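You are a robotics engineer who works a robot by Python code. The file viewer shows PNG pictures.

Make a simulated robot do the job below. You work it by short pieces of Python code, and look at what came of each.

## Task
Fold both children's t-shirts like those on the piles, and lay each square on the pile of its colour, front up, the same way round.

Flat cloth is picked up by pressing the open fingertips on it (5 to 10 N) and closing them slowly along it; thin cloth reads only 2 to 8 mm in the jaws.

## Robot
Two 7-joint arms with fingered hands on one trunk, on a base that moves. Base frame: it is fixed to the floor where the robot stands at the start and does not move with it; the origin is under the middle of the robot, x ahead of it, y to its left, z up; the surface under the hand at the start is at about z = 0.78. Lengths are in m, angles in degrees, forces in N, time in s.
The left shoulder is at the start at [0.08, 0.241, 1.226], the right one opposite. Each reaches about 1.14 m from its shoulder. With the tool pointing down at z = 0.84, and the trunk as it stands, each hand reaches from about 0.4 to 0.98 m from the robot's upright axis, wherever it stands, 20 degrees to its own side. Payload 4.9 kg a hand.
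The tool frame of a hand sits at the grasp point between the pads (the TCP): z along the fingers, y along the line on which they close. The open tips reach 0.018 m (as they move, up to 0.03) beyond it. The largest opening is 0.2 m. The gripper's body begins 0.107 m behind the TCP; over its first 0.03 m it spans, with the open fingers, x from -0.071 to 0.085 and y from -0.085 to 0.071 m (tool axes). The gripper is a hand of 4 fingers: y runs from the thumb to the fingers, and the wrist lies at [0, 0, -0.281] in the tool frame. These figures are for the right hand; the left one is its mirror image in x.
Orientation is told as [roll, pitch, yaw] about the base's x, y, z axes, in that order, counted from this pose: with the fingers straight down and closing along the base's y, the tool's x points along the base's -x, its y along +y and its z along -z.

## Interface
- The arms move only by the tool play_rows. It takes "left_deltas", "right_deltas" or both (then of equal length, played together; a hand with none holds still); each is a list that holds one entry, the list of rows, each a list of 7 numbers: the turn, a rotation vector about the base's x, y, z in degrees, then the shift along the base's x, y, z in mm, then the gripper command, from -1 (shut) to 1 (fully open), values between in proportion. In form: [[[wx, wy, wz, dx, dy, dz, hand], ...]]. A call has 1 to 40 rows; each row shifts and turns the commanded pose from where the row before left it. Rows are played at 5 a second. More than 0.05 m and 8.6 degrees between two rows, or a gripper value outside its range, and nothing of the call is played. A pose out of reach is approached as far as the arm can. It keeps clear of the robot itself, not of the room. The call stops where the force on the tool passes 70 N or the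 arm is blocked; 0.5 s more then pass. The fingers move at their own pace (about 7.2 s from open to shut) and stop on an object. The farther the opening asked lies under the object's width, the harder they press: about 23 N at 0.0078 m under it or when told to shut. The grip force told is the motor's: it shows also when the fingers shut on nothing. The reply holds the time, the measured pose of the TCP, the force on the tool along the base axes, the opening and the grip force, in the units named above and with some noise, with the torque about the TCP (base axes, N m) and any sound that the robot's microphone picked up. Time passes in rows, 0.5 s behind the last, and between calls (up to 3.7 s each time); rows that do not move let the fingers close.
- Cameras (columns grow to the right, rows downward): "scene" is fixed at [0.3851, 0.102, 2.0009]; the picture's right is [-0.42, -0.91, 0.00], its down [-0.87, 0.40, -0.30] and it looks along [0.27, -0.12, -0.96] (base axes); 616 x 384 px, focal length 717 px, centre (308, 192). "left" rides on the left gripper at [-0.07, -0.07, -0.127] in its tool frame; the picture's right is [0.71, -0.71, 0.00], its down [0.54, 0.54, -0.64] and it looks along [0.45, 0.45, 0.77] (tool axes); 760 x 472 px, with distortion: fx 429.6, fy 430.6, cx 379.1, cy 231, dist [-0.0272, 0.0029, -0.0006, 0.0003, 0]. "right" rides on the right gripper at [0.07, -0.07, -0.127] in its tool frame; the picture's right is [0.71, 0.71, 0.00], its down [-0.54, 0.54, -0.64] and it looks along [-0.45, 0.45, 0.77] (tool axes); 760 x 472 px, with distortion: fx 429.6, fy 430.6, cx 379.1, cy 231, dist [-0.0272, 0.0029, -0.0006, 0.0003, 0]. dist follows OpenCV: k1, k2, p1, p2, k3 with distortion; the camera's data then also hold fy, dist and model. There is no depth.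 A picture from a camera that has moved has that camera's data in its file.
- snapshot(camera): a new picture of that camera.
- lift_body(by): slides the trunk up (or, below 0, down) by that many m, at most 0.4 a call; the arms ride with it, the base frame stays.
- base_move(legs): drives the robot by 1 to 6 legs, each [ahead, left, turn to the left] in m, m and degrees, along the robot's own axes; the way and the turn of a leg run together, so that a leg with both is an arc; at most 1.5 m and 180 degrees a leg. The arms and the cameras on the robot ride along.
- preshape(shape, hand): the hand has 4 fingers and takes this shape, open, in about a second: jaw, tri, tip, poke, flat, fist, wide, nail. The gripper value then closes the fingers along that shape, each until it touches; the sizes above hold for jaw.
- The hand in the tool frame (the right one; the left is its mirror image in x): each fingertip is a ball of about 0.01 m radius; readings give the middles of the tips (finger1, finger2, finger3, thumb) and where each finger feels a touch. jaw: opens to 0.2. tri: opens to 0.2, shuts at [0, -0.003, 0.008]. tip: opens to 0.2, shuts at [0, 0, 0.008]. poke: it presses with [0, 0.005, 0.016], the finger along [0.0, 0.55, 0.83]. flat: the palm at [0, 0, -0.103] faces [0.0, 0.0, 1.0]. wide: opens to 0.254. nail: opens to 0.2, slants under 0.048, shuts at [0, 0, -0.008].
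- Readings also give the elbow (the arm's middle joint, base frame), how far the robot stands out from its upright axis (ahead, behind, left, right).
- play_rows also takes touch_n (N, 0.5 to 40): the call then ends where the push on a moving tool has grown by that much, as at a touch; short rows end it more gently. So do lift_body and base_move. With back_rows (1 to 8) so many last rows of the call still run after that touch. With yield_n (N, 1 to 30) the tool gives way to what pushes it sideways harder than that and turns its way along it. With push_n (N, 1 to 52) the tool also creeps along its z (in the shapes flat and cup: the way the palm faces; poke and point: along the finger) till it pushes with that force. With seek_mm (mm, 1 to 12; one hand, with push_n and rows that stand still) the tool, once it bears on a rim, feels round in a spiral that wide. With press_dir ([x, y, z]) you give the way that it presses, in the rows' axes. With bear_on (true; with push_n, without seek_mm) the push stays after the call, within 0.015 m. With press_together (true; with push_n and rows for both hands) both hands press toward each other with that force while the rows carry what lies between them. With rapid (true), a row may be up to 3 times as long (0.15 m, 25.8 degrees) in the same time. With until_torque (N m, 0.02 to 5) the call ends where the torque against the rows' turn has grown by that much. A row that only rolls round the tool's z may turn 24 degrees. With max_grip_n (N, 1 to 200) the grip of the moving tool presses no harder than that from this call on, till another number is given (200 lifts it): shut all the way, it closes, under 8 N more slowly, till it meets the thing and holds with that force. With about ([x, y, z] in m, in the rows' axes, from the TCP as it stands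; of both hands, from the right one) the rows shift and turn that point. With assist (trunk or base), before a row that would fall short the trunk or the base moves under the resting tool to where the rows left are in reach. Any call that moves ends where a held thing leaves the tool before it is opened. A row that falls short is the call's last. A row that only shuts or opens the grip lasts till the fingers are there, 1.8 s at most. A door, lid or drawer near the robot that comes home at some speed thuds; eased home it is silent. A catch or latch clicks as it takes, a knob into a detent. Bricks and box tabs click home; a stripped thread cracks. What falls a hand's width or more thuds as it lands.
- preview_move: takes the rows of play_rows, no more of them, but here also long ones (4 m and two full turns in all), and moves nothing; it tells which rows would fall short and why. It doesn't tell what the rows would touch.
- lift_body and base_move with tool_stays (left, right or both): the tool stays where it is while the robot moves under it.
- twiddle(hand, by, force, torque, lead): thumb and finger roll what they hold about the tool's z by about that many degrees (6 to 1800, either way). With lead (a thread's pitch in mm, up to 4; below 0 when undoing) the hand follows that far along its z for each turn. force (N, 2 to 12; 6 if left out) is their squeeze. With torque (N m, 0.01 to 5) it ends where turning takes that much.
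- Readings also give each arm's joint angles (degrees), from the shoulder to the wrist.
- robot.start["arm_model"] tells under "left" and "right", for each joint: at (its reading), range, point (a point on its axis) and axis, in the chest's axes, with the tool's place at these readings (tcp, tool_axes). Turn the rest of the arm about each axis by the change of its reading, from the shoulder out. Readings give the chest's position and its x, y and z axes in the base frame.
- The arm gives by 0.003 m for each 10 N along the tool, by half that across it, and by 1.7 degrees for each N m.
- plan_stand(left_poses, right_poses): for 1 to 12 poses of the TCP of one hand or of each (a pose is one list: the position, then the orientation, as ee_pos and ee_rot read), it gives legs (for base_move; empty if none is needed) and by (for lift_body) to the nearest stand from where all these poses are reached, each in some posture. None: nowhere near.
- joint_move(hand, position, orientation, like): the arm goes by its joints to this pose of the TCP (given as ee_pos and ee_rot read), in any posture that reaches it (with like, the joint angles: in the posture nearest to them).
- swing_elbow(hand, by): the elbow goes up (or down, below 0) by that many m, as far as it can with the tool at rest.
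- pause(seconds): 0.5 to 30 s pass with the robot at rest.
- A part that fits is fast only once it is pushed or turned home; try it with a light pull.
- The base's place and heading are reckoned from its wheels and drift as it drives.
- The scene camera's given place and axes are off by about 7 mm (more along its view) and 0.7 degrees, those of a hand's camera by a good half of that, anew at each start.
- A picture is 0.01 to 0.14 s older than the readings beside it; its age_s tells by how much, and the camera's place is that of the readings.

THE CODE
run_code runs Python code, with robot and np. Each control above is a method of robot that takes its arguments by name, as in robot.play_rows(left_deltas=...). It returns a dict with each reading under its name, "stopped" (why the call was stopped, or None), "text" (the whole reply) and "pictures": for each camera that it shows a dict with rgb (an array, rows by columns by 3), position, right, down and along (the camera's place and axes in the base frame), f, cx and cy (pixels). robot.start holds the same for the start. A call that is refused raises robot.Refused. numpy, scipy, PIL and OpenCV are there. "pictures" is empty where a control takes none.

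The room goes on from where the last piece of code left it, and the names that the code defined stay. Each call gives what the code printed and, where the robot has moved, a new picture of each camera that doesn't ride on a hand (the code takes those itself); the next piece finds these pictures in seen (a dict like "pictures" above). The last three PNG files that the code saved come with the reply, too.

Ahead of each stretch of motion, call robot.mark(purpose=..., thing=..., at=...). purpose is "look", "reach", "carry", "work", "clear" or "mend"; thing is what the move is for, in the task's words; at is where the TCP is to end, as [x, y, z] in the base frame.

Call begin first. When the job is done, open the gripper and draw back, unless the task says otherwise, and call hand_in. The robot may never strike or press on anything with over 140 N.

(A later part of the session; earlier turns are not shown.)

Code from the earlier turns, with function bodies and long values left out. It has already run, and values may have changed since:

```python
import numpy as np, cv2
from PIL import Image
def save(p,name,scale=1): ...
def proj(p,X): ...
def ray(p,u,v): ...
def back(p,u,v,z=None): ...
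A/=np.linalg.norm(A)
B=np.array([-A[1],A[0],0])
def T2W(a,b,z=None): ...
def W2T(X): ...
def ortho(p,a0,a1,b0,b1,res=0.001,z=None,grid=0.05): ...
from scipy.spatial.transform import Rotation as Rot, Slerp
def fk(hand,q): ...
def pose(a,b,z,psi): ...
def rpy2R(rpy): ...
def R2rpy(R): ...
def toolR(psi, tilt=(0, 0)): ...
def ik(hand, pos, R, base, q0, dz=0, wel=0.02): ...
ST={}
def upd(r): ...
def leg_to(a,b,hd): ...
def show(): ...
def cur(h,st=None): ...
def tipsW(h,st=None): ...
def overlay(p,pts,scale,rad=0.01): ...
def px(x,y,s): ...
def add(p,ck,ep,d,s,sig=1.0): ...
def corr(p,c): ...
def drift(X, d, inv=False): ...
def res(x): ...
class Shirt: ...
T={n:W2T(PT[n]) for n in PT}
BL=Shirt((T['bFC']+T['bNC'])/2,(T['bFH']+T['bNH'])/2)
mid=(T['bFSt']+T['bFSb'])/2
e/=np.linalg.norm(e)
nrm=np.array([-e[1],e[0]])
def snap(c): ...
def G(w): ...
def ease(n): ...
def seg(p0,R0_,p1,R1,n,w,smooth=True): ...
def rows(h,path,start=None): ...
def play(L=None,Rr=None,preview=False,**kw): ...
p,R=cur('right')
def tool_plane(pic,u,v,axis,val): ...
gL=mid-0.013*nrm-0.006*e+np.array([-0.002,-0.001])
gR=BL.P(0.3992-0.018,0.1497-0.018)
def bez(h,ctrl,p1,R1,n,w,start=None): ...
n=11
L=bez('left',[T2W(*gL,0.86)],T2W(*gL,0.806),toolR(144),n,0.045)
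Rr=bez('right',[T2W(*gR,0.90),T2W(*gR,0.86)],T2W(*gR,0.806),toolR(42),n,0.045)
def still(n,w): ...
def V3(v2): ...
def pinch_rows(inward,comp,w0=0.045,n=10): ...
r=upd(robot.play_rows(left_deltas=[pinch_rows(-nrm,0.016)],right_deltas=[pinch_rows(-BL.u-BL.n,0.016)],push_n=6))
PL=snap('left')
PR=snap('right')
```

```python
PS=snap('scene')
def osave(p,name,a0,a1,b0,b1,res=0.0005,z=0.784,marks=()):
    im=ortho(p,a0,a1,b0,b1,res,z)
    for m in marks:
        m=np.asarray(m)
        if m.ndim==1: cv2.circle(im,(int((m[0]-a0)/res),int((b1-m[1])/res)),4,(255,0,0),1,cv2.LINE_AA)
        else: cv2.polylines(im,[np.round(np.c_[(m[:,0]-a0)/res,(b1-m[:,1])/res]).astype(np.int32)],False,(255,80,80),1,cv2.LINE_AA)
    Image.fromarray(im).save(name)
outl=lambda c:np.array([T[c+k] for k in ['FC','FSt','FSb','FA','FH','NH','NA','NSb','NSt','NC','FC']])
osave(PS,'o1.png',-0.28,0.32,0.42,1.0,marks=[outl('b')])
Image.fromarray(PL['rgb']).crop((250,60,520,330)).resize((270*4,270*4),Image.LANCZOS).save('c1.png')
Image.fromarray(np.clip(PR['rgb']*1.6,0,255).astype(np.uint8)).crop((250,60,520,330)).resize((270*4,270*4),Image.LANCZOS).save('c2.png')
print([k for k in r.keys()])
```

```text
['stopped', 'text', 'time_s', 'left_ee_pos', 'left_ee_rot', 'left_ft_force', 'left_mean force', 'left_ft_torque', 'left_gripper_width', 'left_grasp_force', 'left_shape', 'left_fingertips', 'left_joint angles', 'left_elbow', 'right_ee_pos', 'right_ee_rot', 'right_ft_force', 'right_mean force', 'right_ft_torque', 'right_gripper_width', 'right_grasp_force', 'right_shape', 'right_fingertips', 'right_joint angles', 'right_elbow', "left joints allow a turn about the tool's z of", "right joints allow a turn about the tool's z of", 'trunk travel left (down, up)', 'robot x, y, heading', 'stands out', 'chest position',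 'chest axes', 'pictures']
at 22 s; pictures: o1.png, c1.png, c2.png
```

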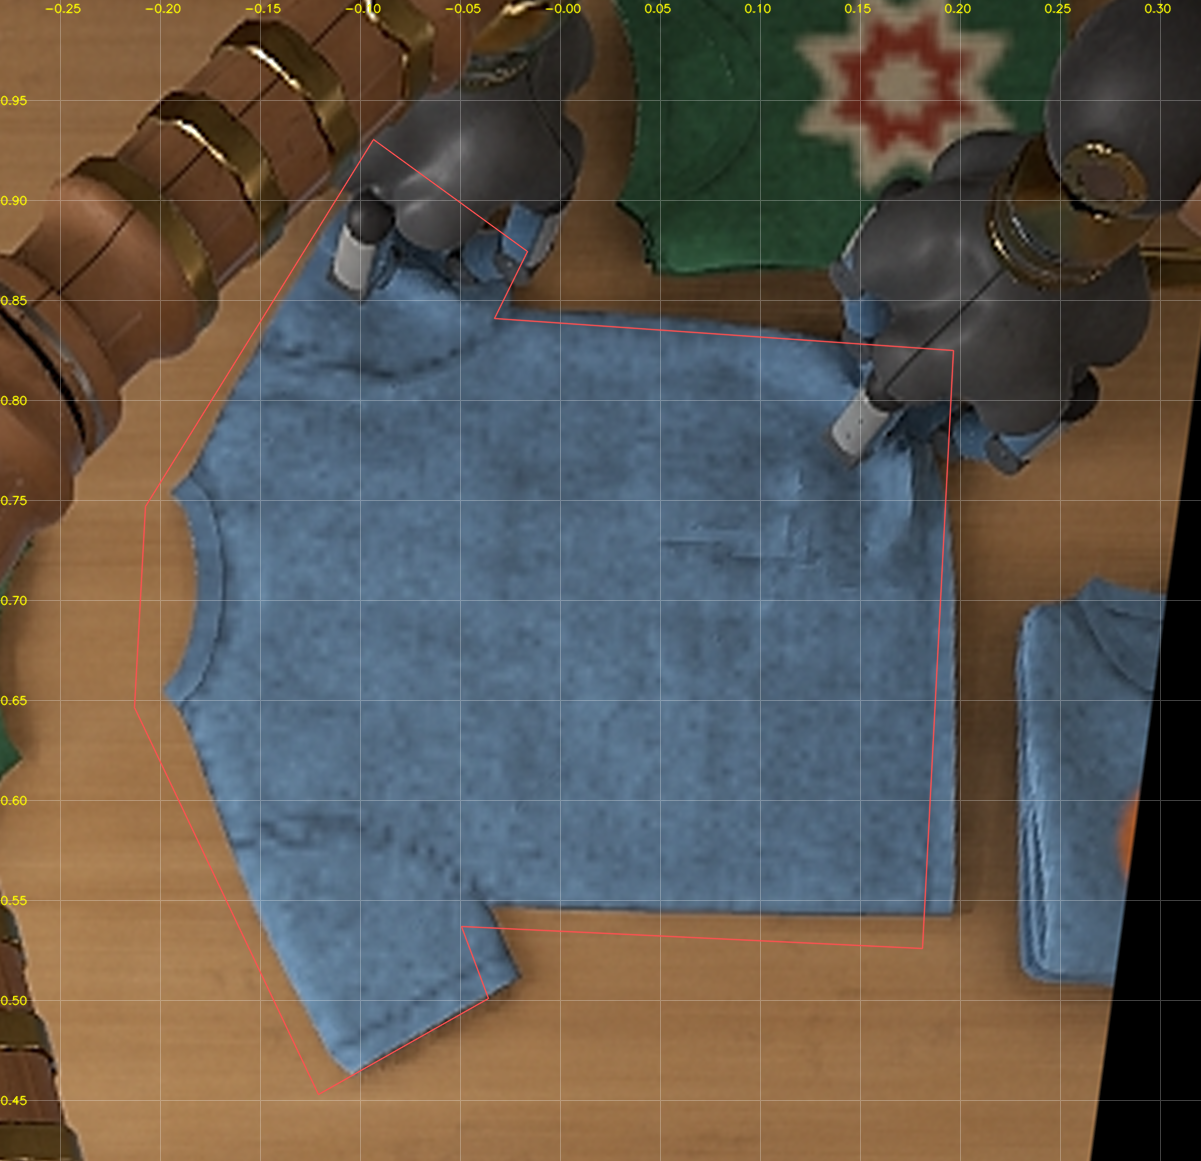

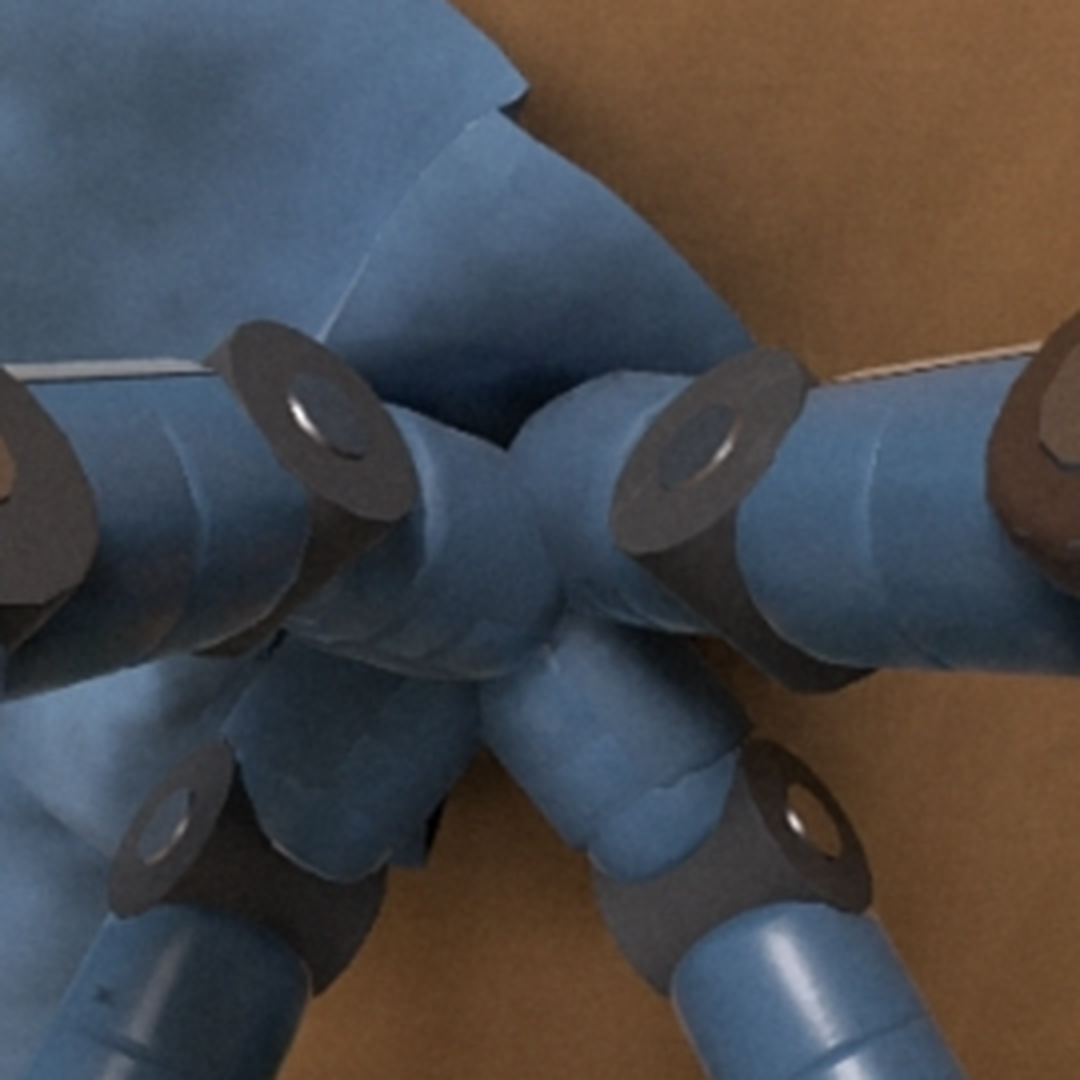

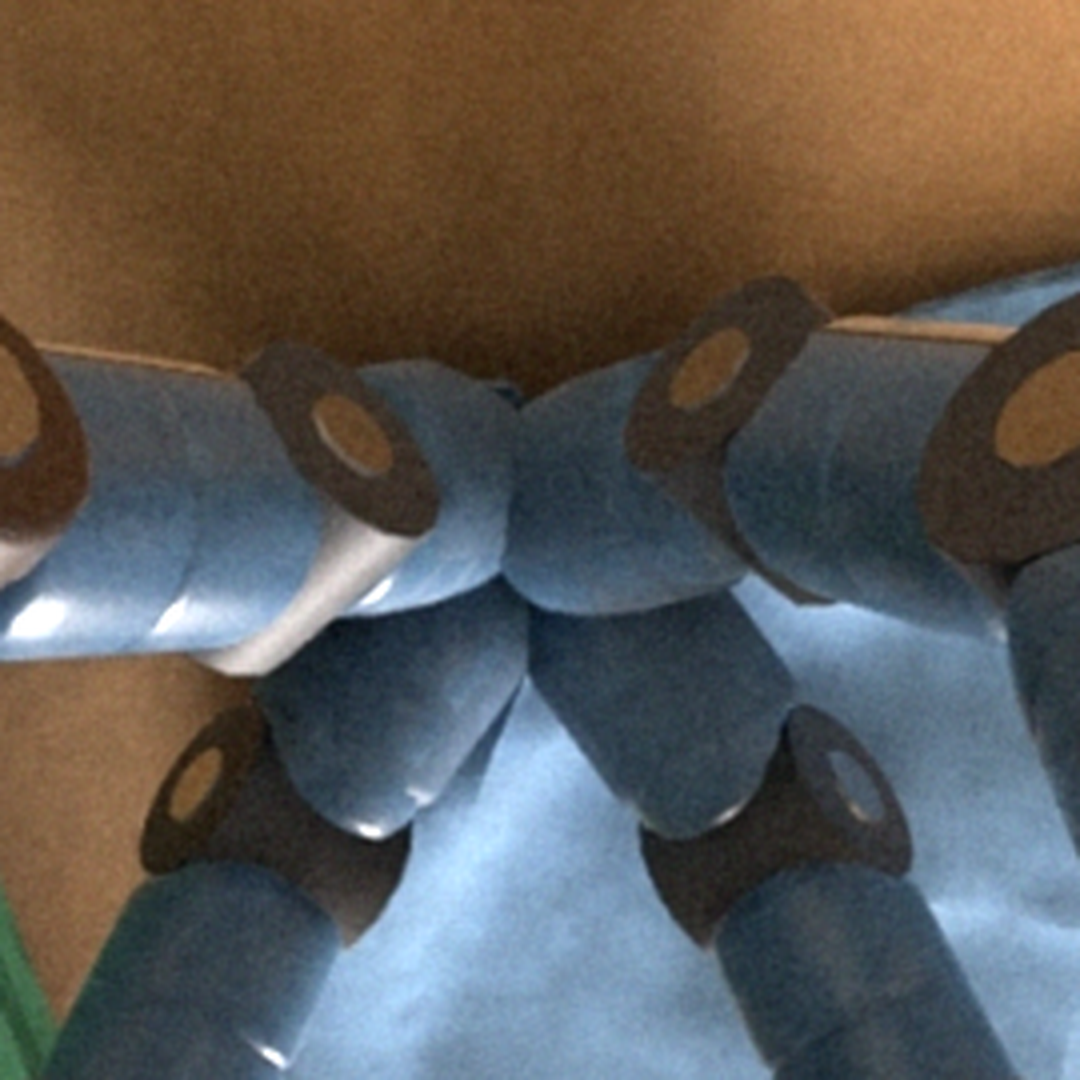

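```python
BL=Shirt((-0.196,0.704),(0.2025,0.693))
for h in ['left','right']: print(BL.st(W2T(cur(h)[0])))
def arc(h,sh,s1,tf,z0,H,th0,th1,n,w,t_end=None,R1=None,smooth=True):
    p0,R0_=cur(h); s0,t0=sh.st(W2T(p0)); out=[]
    ts=ease(n) if smooth else np.arange(1,n+1)/n
    for u in ts:
        th=np.radians(th0+(th1-th0)*u)
        t=tf+(t0-tf)*np.cos(th); z=z0+H*np.sin(th)
        out.append((T2W(*sh.P(s0+(s1-s0)*u,t),z),R0_,w))
    return out
robot.mark(purpose="work",thing="blue t-shirt, fold the far side in",at=[float(v) for v in T2W(*BL.P(0.125,-0.03),0.81)])
n=10
L=arc('left',BL,0.118,0.08,0.795,0.095,0,85,n,0)
Rr=arc('right',BL,0.366,0.08,0.795,0.05,0,85,n,0)
r=play(L,Rr)
print(ST['left_fingertips'],ST['right_fingertips'])
PL=snap('left'); PR=snap('right'); PS=snap('scene'); save(PL,'l.png',1.5); save(PR,'r.png',1.5)
osave(PS,'o1.png',-0.28,0.32,0.42,1.0)
```

```text
[0.1118 0.181 ]
[0.3591 0.1034]
left T [-0.076   0.7888] z 0.886 rpy [0.2, 0.2, 119.7] psi 144.4 w 0.0213 gf 22.5 F [0.4, 0.0, 0.3] q [32.3, 80.4, -87.7, 91.2, 80.4, -91.9, -67.8]
right T [0.1718 0.7754] z 0.8413 rpy [0.2, 0.3, 17.3] psi 42.0 w 0.0221 gf 22.4 F [2.1, 2.0, 0.0] q [36.1, 78.2, -91.5, 93.7, 78.1, -89.6, -73.5]
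base [0.0377 0.0563] 0.69 t 24.9 stopped None
[[-0.0057, -0.0022, -0.0005], [-0.0004, 0.0117, 0.0032], [0.0084, 0.0012, 0.0015], [0.0007, -0.014, 0.0032]] [[0.0092, -0.0032, 0.0018], [0.0016, 0.0096, 0.0027], [-0.01, -0.0025, 0.0019], [-0.0007, -0.0126, 0.0023]]
at 25 s; pictures: scene, l.png, r.png, o1.png
```

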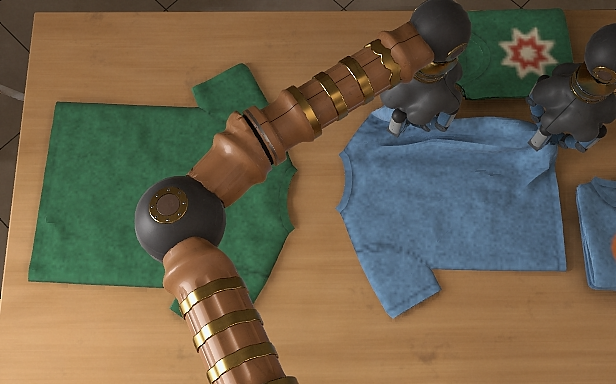

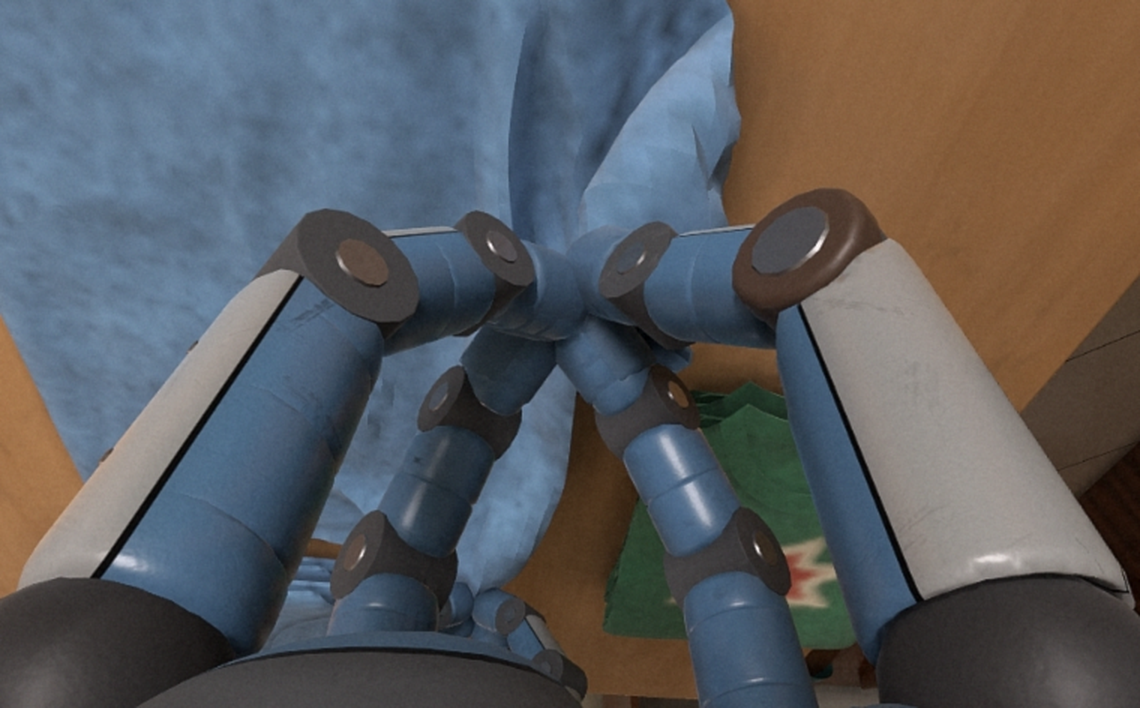

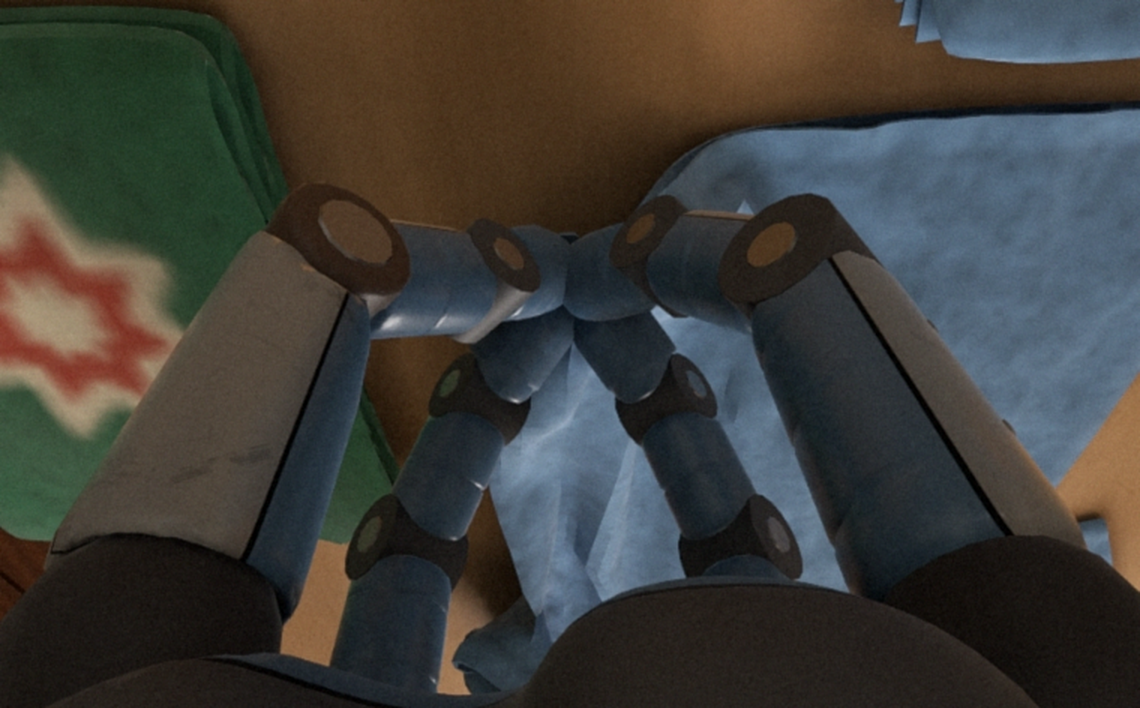

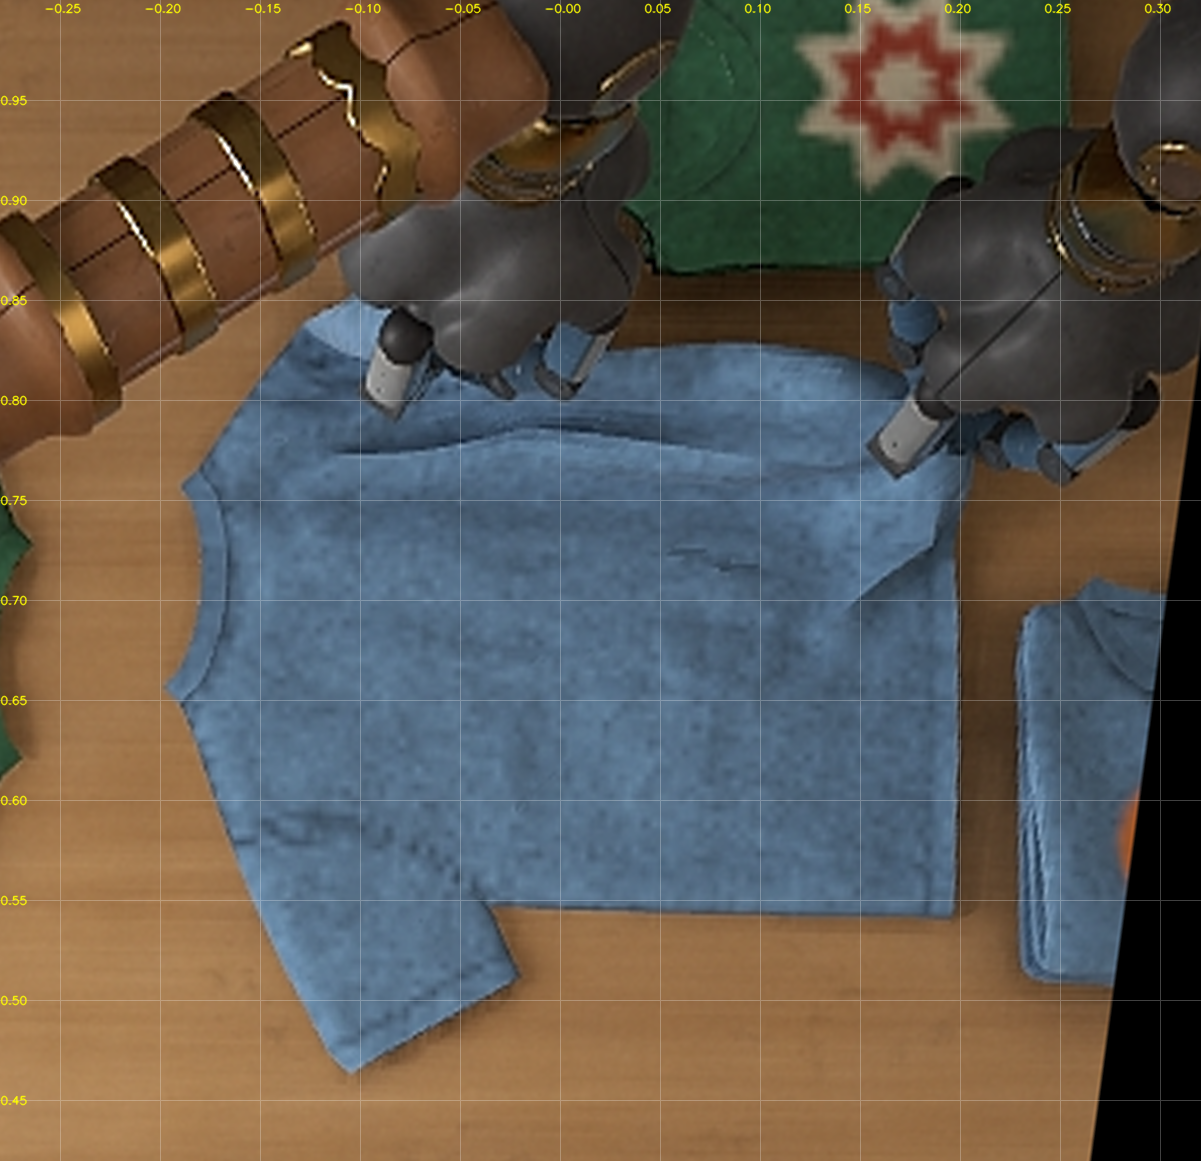

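```python
def curve(p,pts,s,z): return np.array([W2T(back(p,*px(u,v,s),z)) for u,v in pts])
eL=[(575,400),(571,440),(565,485),(552,525),(530,562),(505,585)]
eR=[(492,490),(505,530),(520,575),(535,612)]
for z in [0.785,0.80,0.815,0.83,0.845]:
    print(z,'L',curve(PL,eL,1.5,z).round(3).tolist(),'\n   R',curve(PR,eR,1.5,z).round(3).tolist(),'\n   S',[ (round(a-0.27*(z-0.784),3),round(b-0.427*(z-0.784),3)) for a,b in [(0.03,0.825),(0.08,0.828),(0.12,0.826),(0.16,0.817)]])
Image.fromarray(PS['rgb']).crop((330,70,600,230)).resize((270*5,160*5),Image.LANCZOS).save('c1.png')
Image.fromarray(np.clip(PR['rgb']*1.4,0,255).astype(np.uint8)).crop((250,200,520,472)).resize((270*4,272*4),Image.LANCZOS).save('c2.png')
Image.fromarray(np.clip(PL['rgb']*1.4,0,255).astype(np.uint8)).crop((250,200,520,472)).resize((270*4,272*4),Image.LANCZOS).save('c3.png')
```

```text
0.785 L [[0.049, 0.815], [0.079, 0.818], [0.117, 0.821], [0.157, 0.819], [0.2, 0.81], [0.232, 0.797]] 
   R [[0.029, 0.821], [-0.003, 0.818], [-0.046, 0.815], [-0.087, 0.811]] 
   S [(0.03, 0.825), (0.08, 0.828), (0.12, 0.826), (0.16, 0.817)]
0.8 L [[0.035, 0.812], [0.062, 0.815], [0.098, 0.818], [0.135, 0.816], [0.176, 0.808], [0.205, 0.795]] 
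   R [[0.049, 0.817], [0.019, 0.815], [-0.02, 0.812], [-0.058, 0.808]] 
   S [(0.026, 0.818), (0.076, 0.821), (0.116, 0.819), (0.156, 0.81)]
0.815 L [[0.02, 0.81], [0.046, 0.812], [0.079, 0.815], [0.114, 0.813], [0.151, 0.806], [0.178, 0.794]] 
   R [[0.068, 0.813], [0.041, 0.811], [0.005, 0.808], [-0.029, 0.804]] 
   S [(0.022, 0.812), (0.072, 0.815), (0.112, 0.813), (0.152, 0.804)]
0.83 L [[0.005, 0.807], [0.029, 0.81], [0.06, 0.812], [0.092, 0.81], [0.127, 0.803], [0.152, 0.793]] 
   R [[0.087, 0.809], [0.063, 0.807], [0.03, 0.805], [-0.001, 0.801]] 
   S [(0.018, 0.805), (0.068, 0.808), (0.108, 0.806), (0.148, 0.797)]
0.845 L [[-0.01, 0.805], [0.012, 0.807], [0.041, 0.809], [0.07, 0.807], [0.102, 0.801], [0.125, 0.791]] 
   R [[0.107, 0.805], [0.085, 0.803], [0.056, 0.801], [0.028, 0.798]] 
   S [(0.014, 0.799), (0.064, 0.802), (0.104, 0.8), (0.144, 0.791)]
at 25 s; pictures: c1.png, c2.png, c3.png
```

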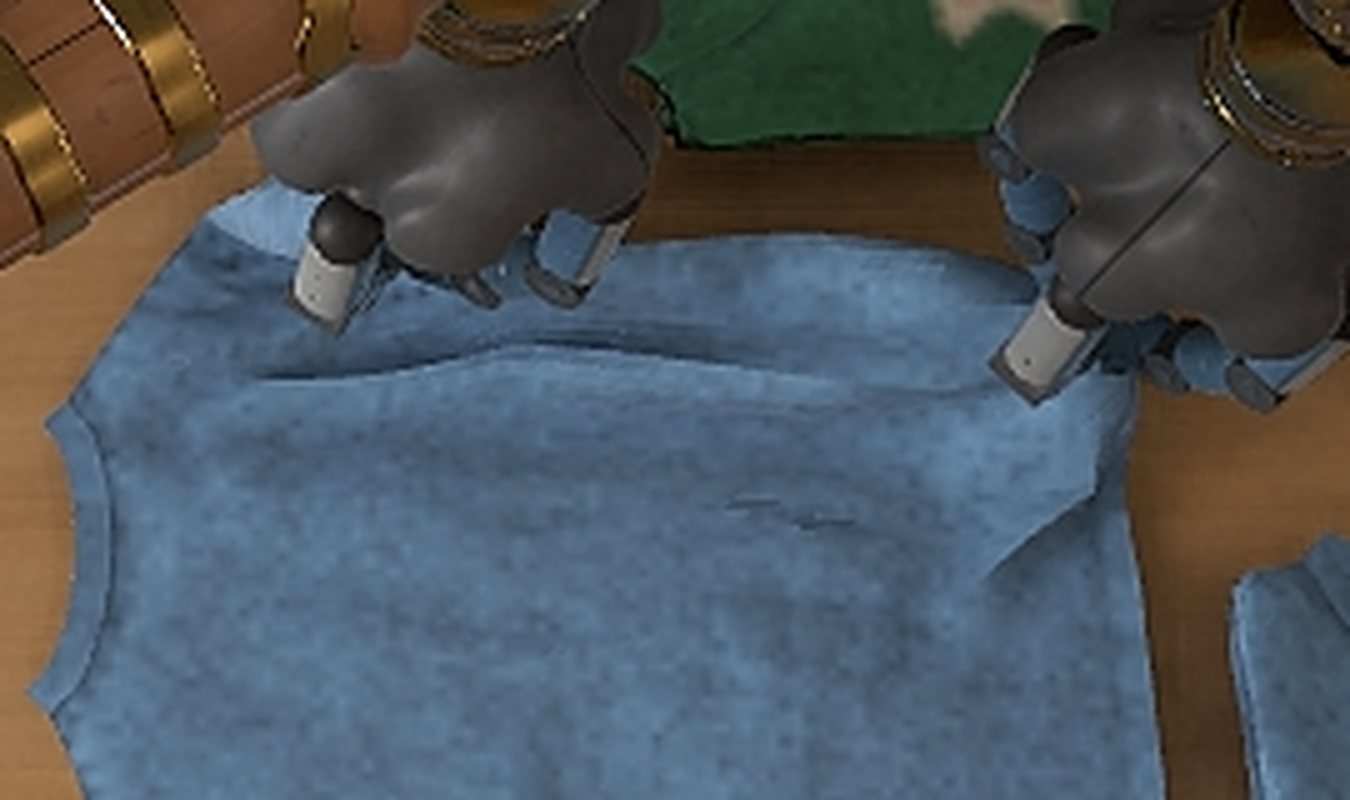

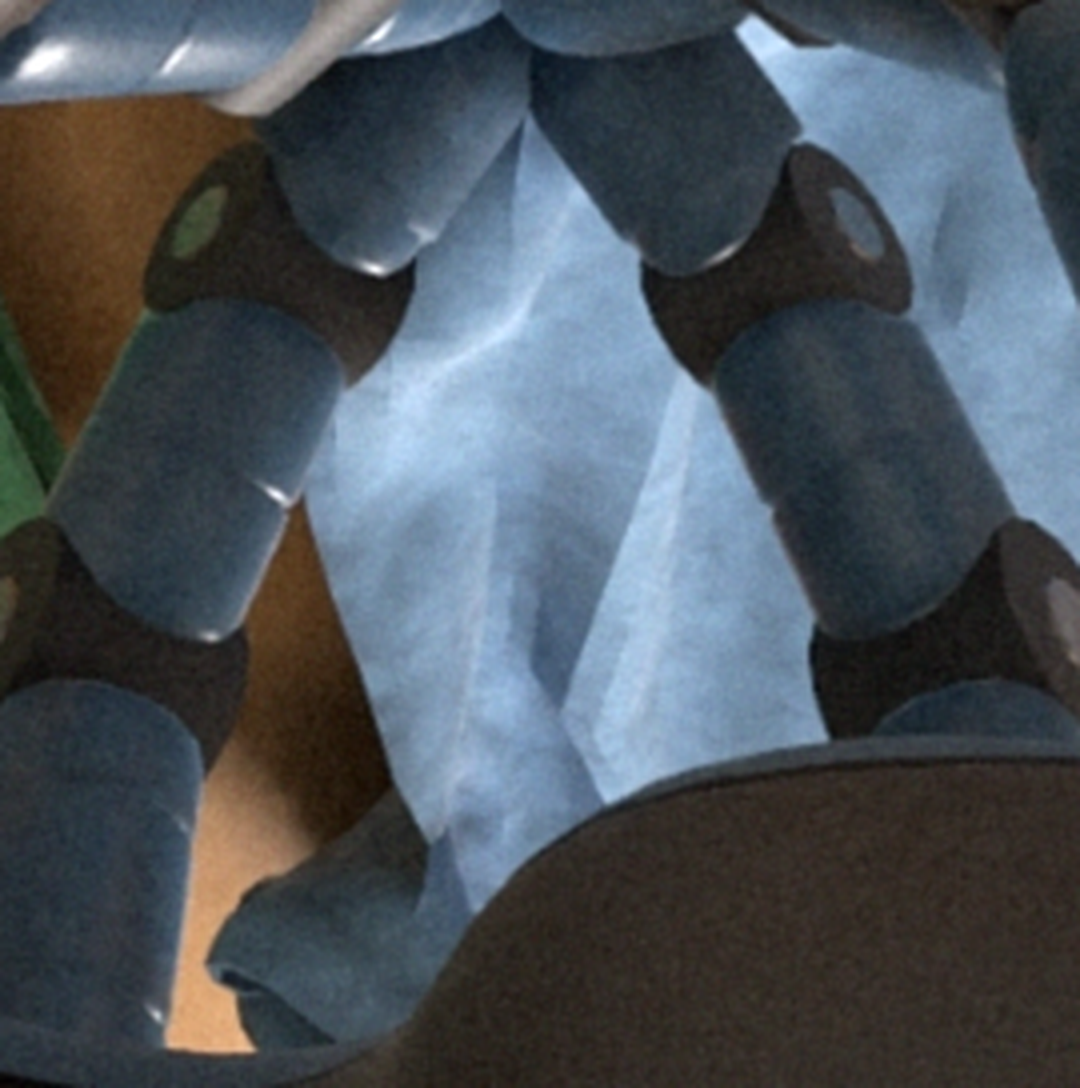

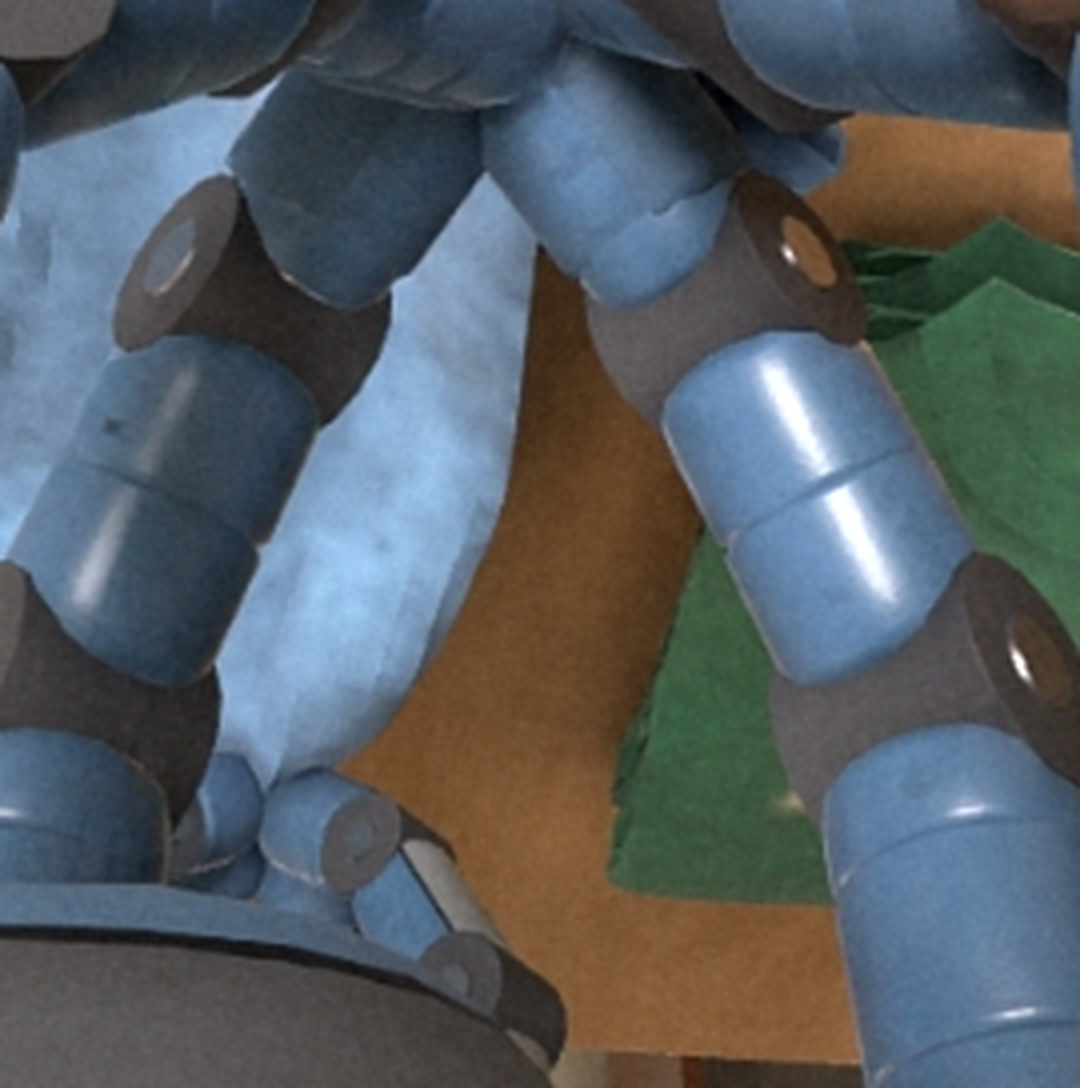

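```python
def SP(sh,s,t,z): return T2W(*sh.P(s,t),z)
n=12
L=bez('left',[SP(BL,0.112,0.05,0.915),SP(BL,0.112,0.0,0.895)],SP(BL,0.116,-0.025,0.85),toolR(144,(0,-25)),n,0)
Rr=bez('right',[SP(BL,0.376,0.065,0.868),SP(BL,0.382,0.04,0.858)],SP(BL,0.382,0.03,0.835),toolR(42,(0,-25)),n,0)
r=play(L,Rr)
def look(a0=-0.28,a1=0.32,b0=0.42,b1=1.0,g=1.25,z=0.784):
    global PL,PR,PS
    PL=snap('left'); PR=snap('right'); PS=snap('scene')
    for p,nm in [(PL,'l.png'),(PR,'r.png')]:
        Image.fromarray(np.clip(p['rgb']*g,0,255).astype(np.uint8)).resize((1140,708),Image.LANCZOS).save(nm)
    osave(PS,'o1.png',a0,a1,b0,b1,z=z)
look()
```

```text
left T [-0.0811  0.676 ] z 0.8504 rpy [-15.5, 20.0, 116.5] psi 141.2 w 0.021 gf 23.2 F [-2.6, -1.4, -0.8] q [45.7, 76.3, -100.9, 128.1, 47.5, -87.1, -42.3]
right T [0.1859 0.7228] z 0.835 rpy [-17.2, -18.5, 19.8] psi 44.5 w 0.0221 gf 22.7 F [2.0, 2.9, -0.7] q [48.7, 76.4, -101.2, 122.2, 47.8, -82.3, -53.8]
base [0.0377 0.0563] 0.69 t 27.8 stopped None
at 28 s; pictures: scene, l.png, r.png, o1.png
```

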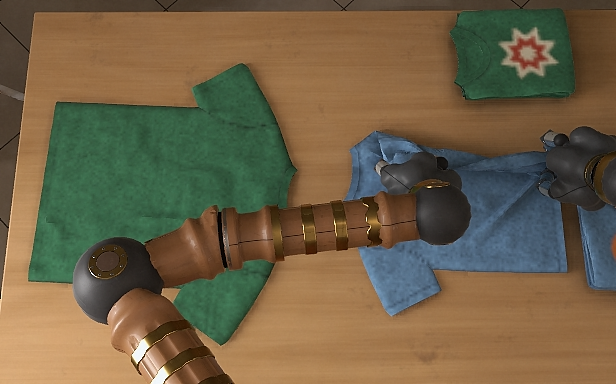

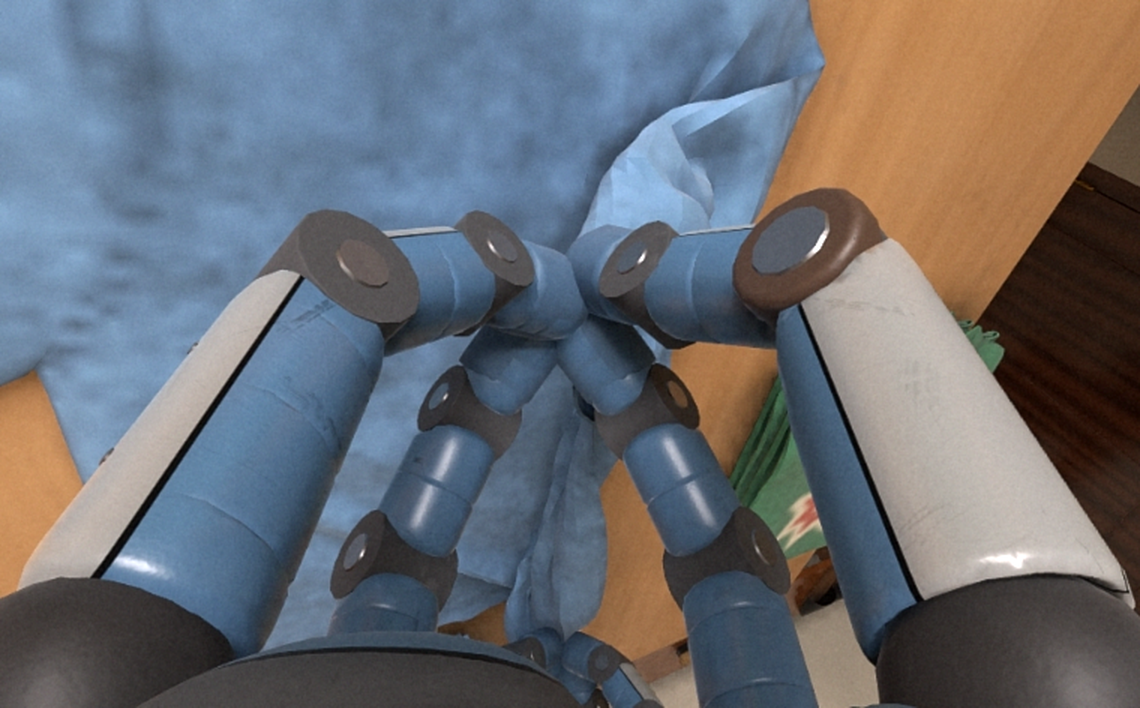

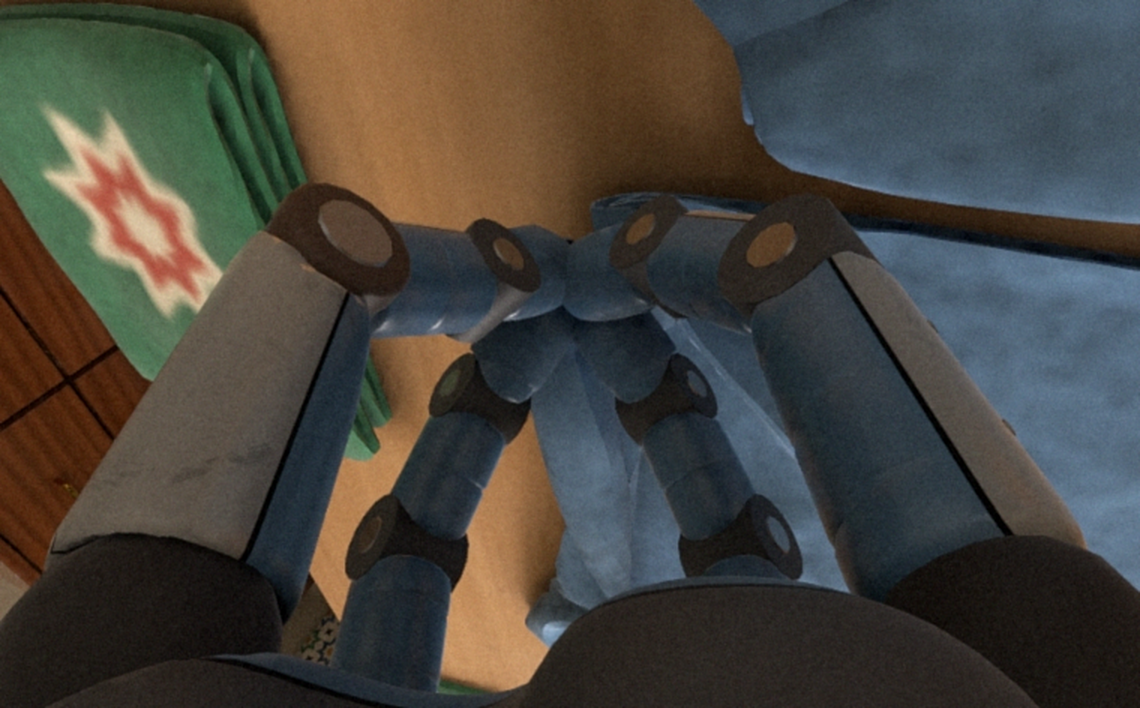

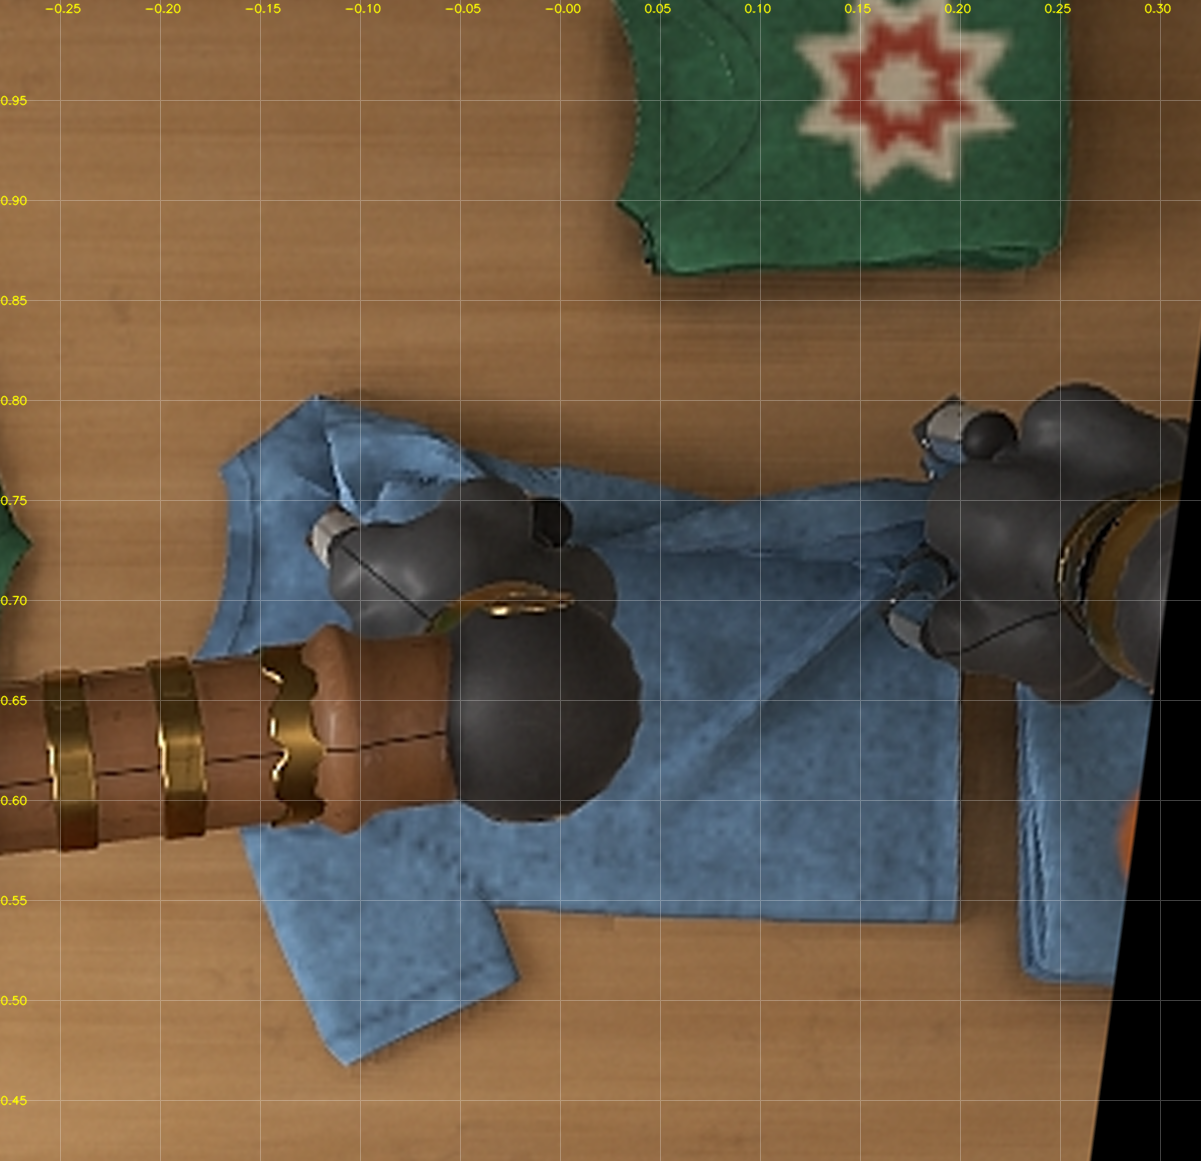

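```python
def zoom(p,box,s,name,g=1.3):
    im=Image.fromarray(np.clip(p['rgb']*g,0,255).astype(np.uint8)).crop(box); im.resize((im.width*s,im.height*s),Image.LANCZOS).save(name)
zoom(PS,(330,100,600,260),5,'c1.png'); zoom(PR,(280,100,580,472),3,'c2.png',1.8); zoom(PL,(270,0,590,472),3,'c3.png',1.4)
```

```text
at 28 s; pictures: c1.png, c2.png, c3.png
```

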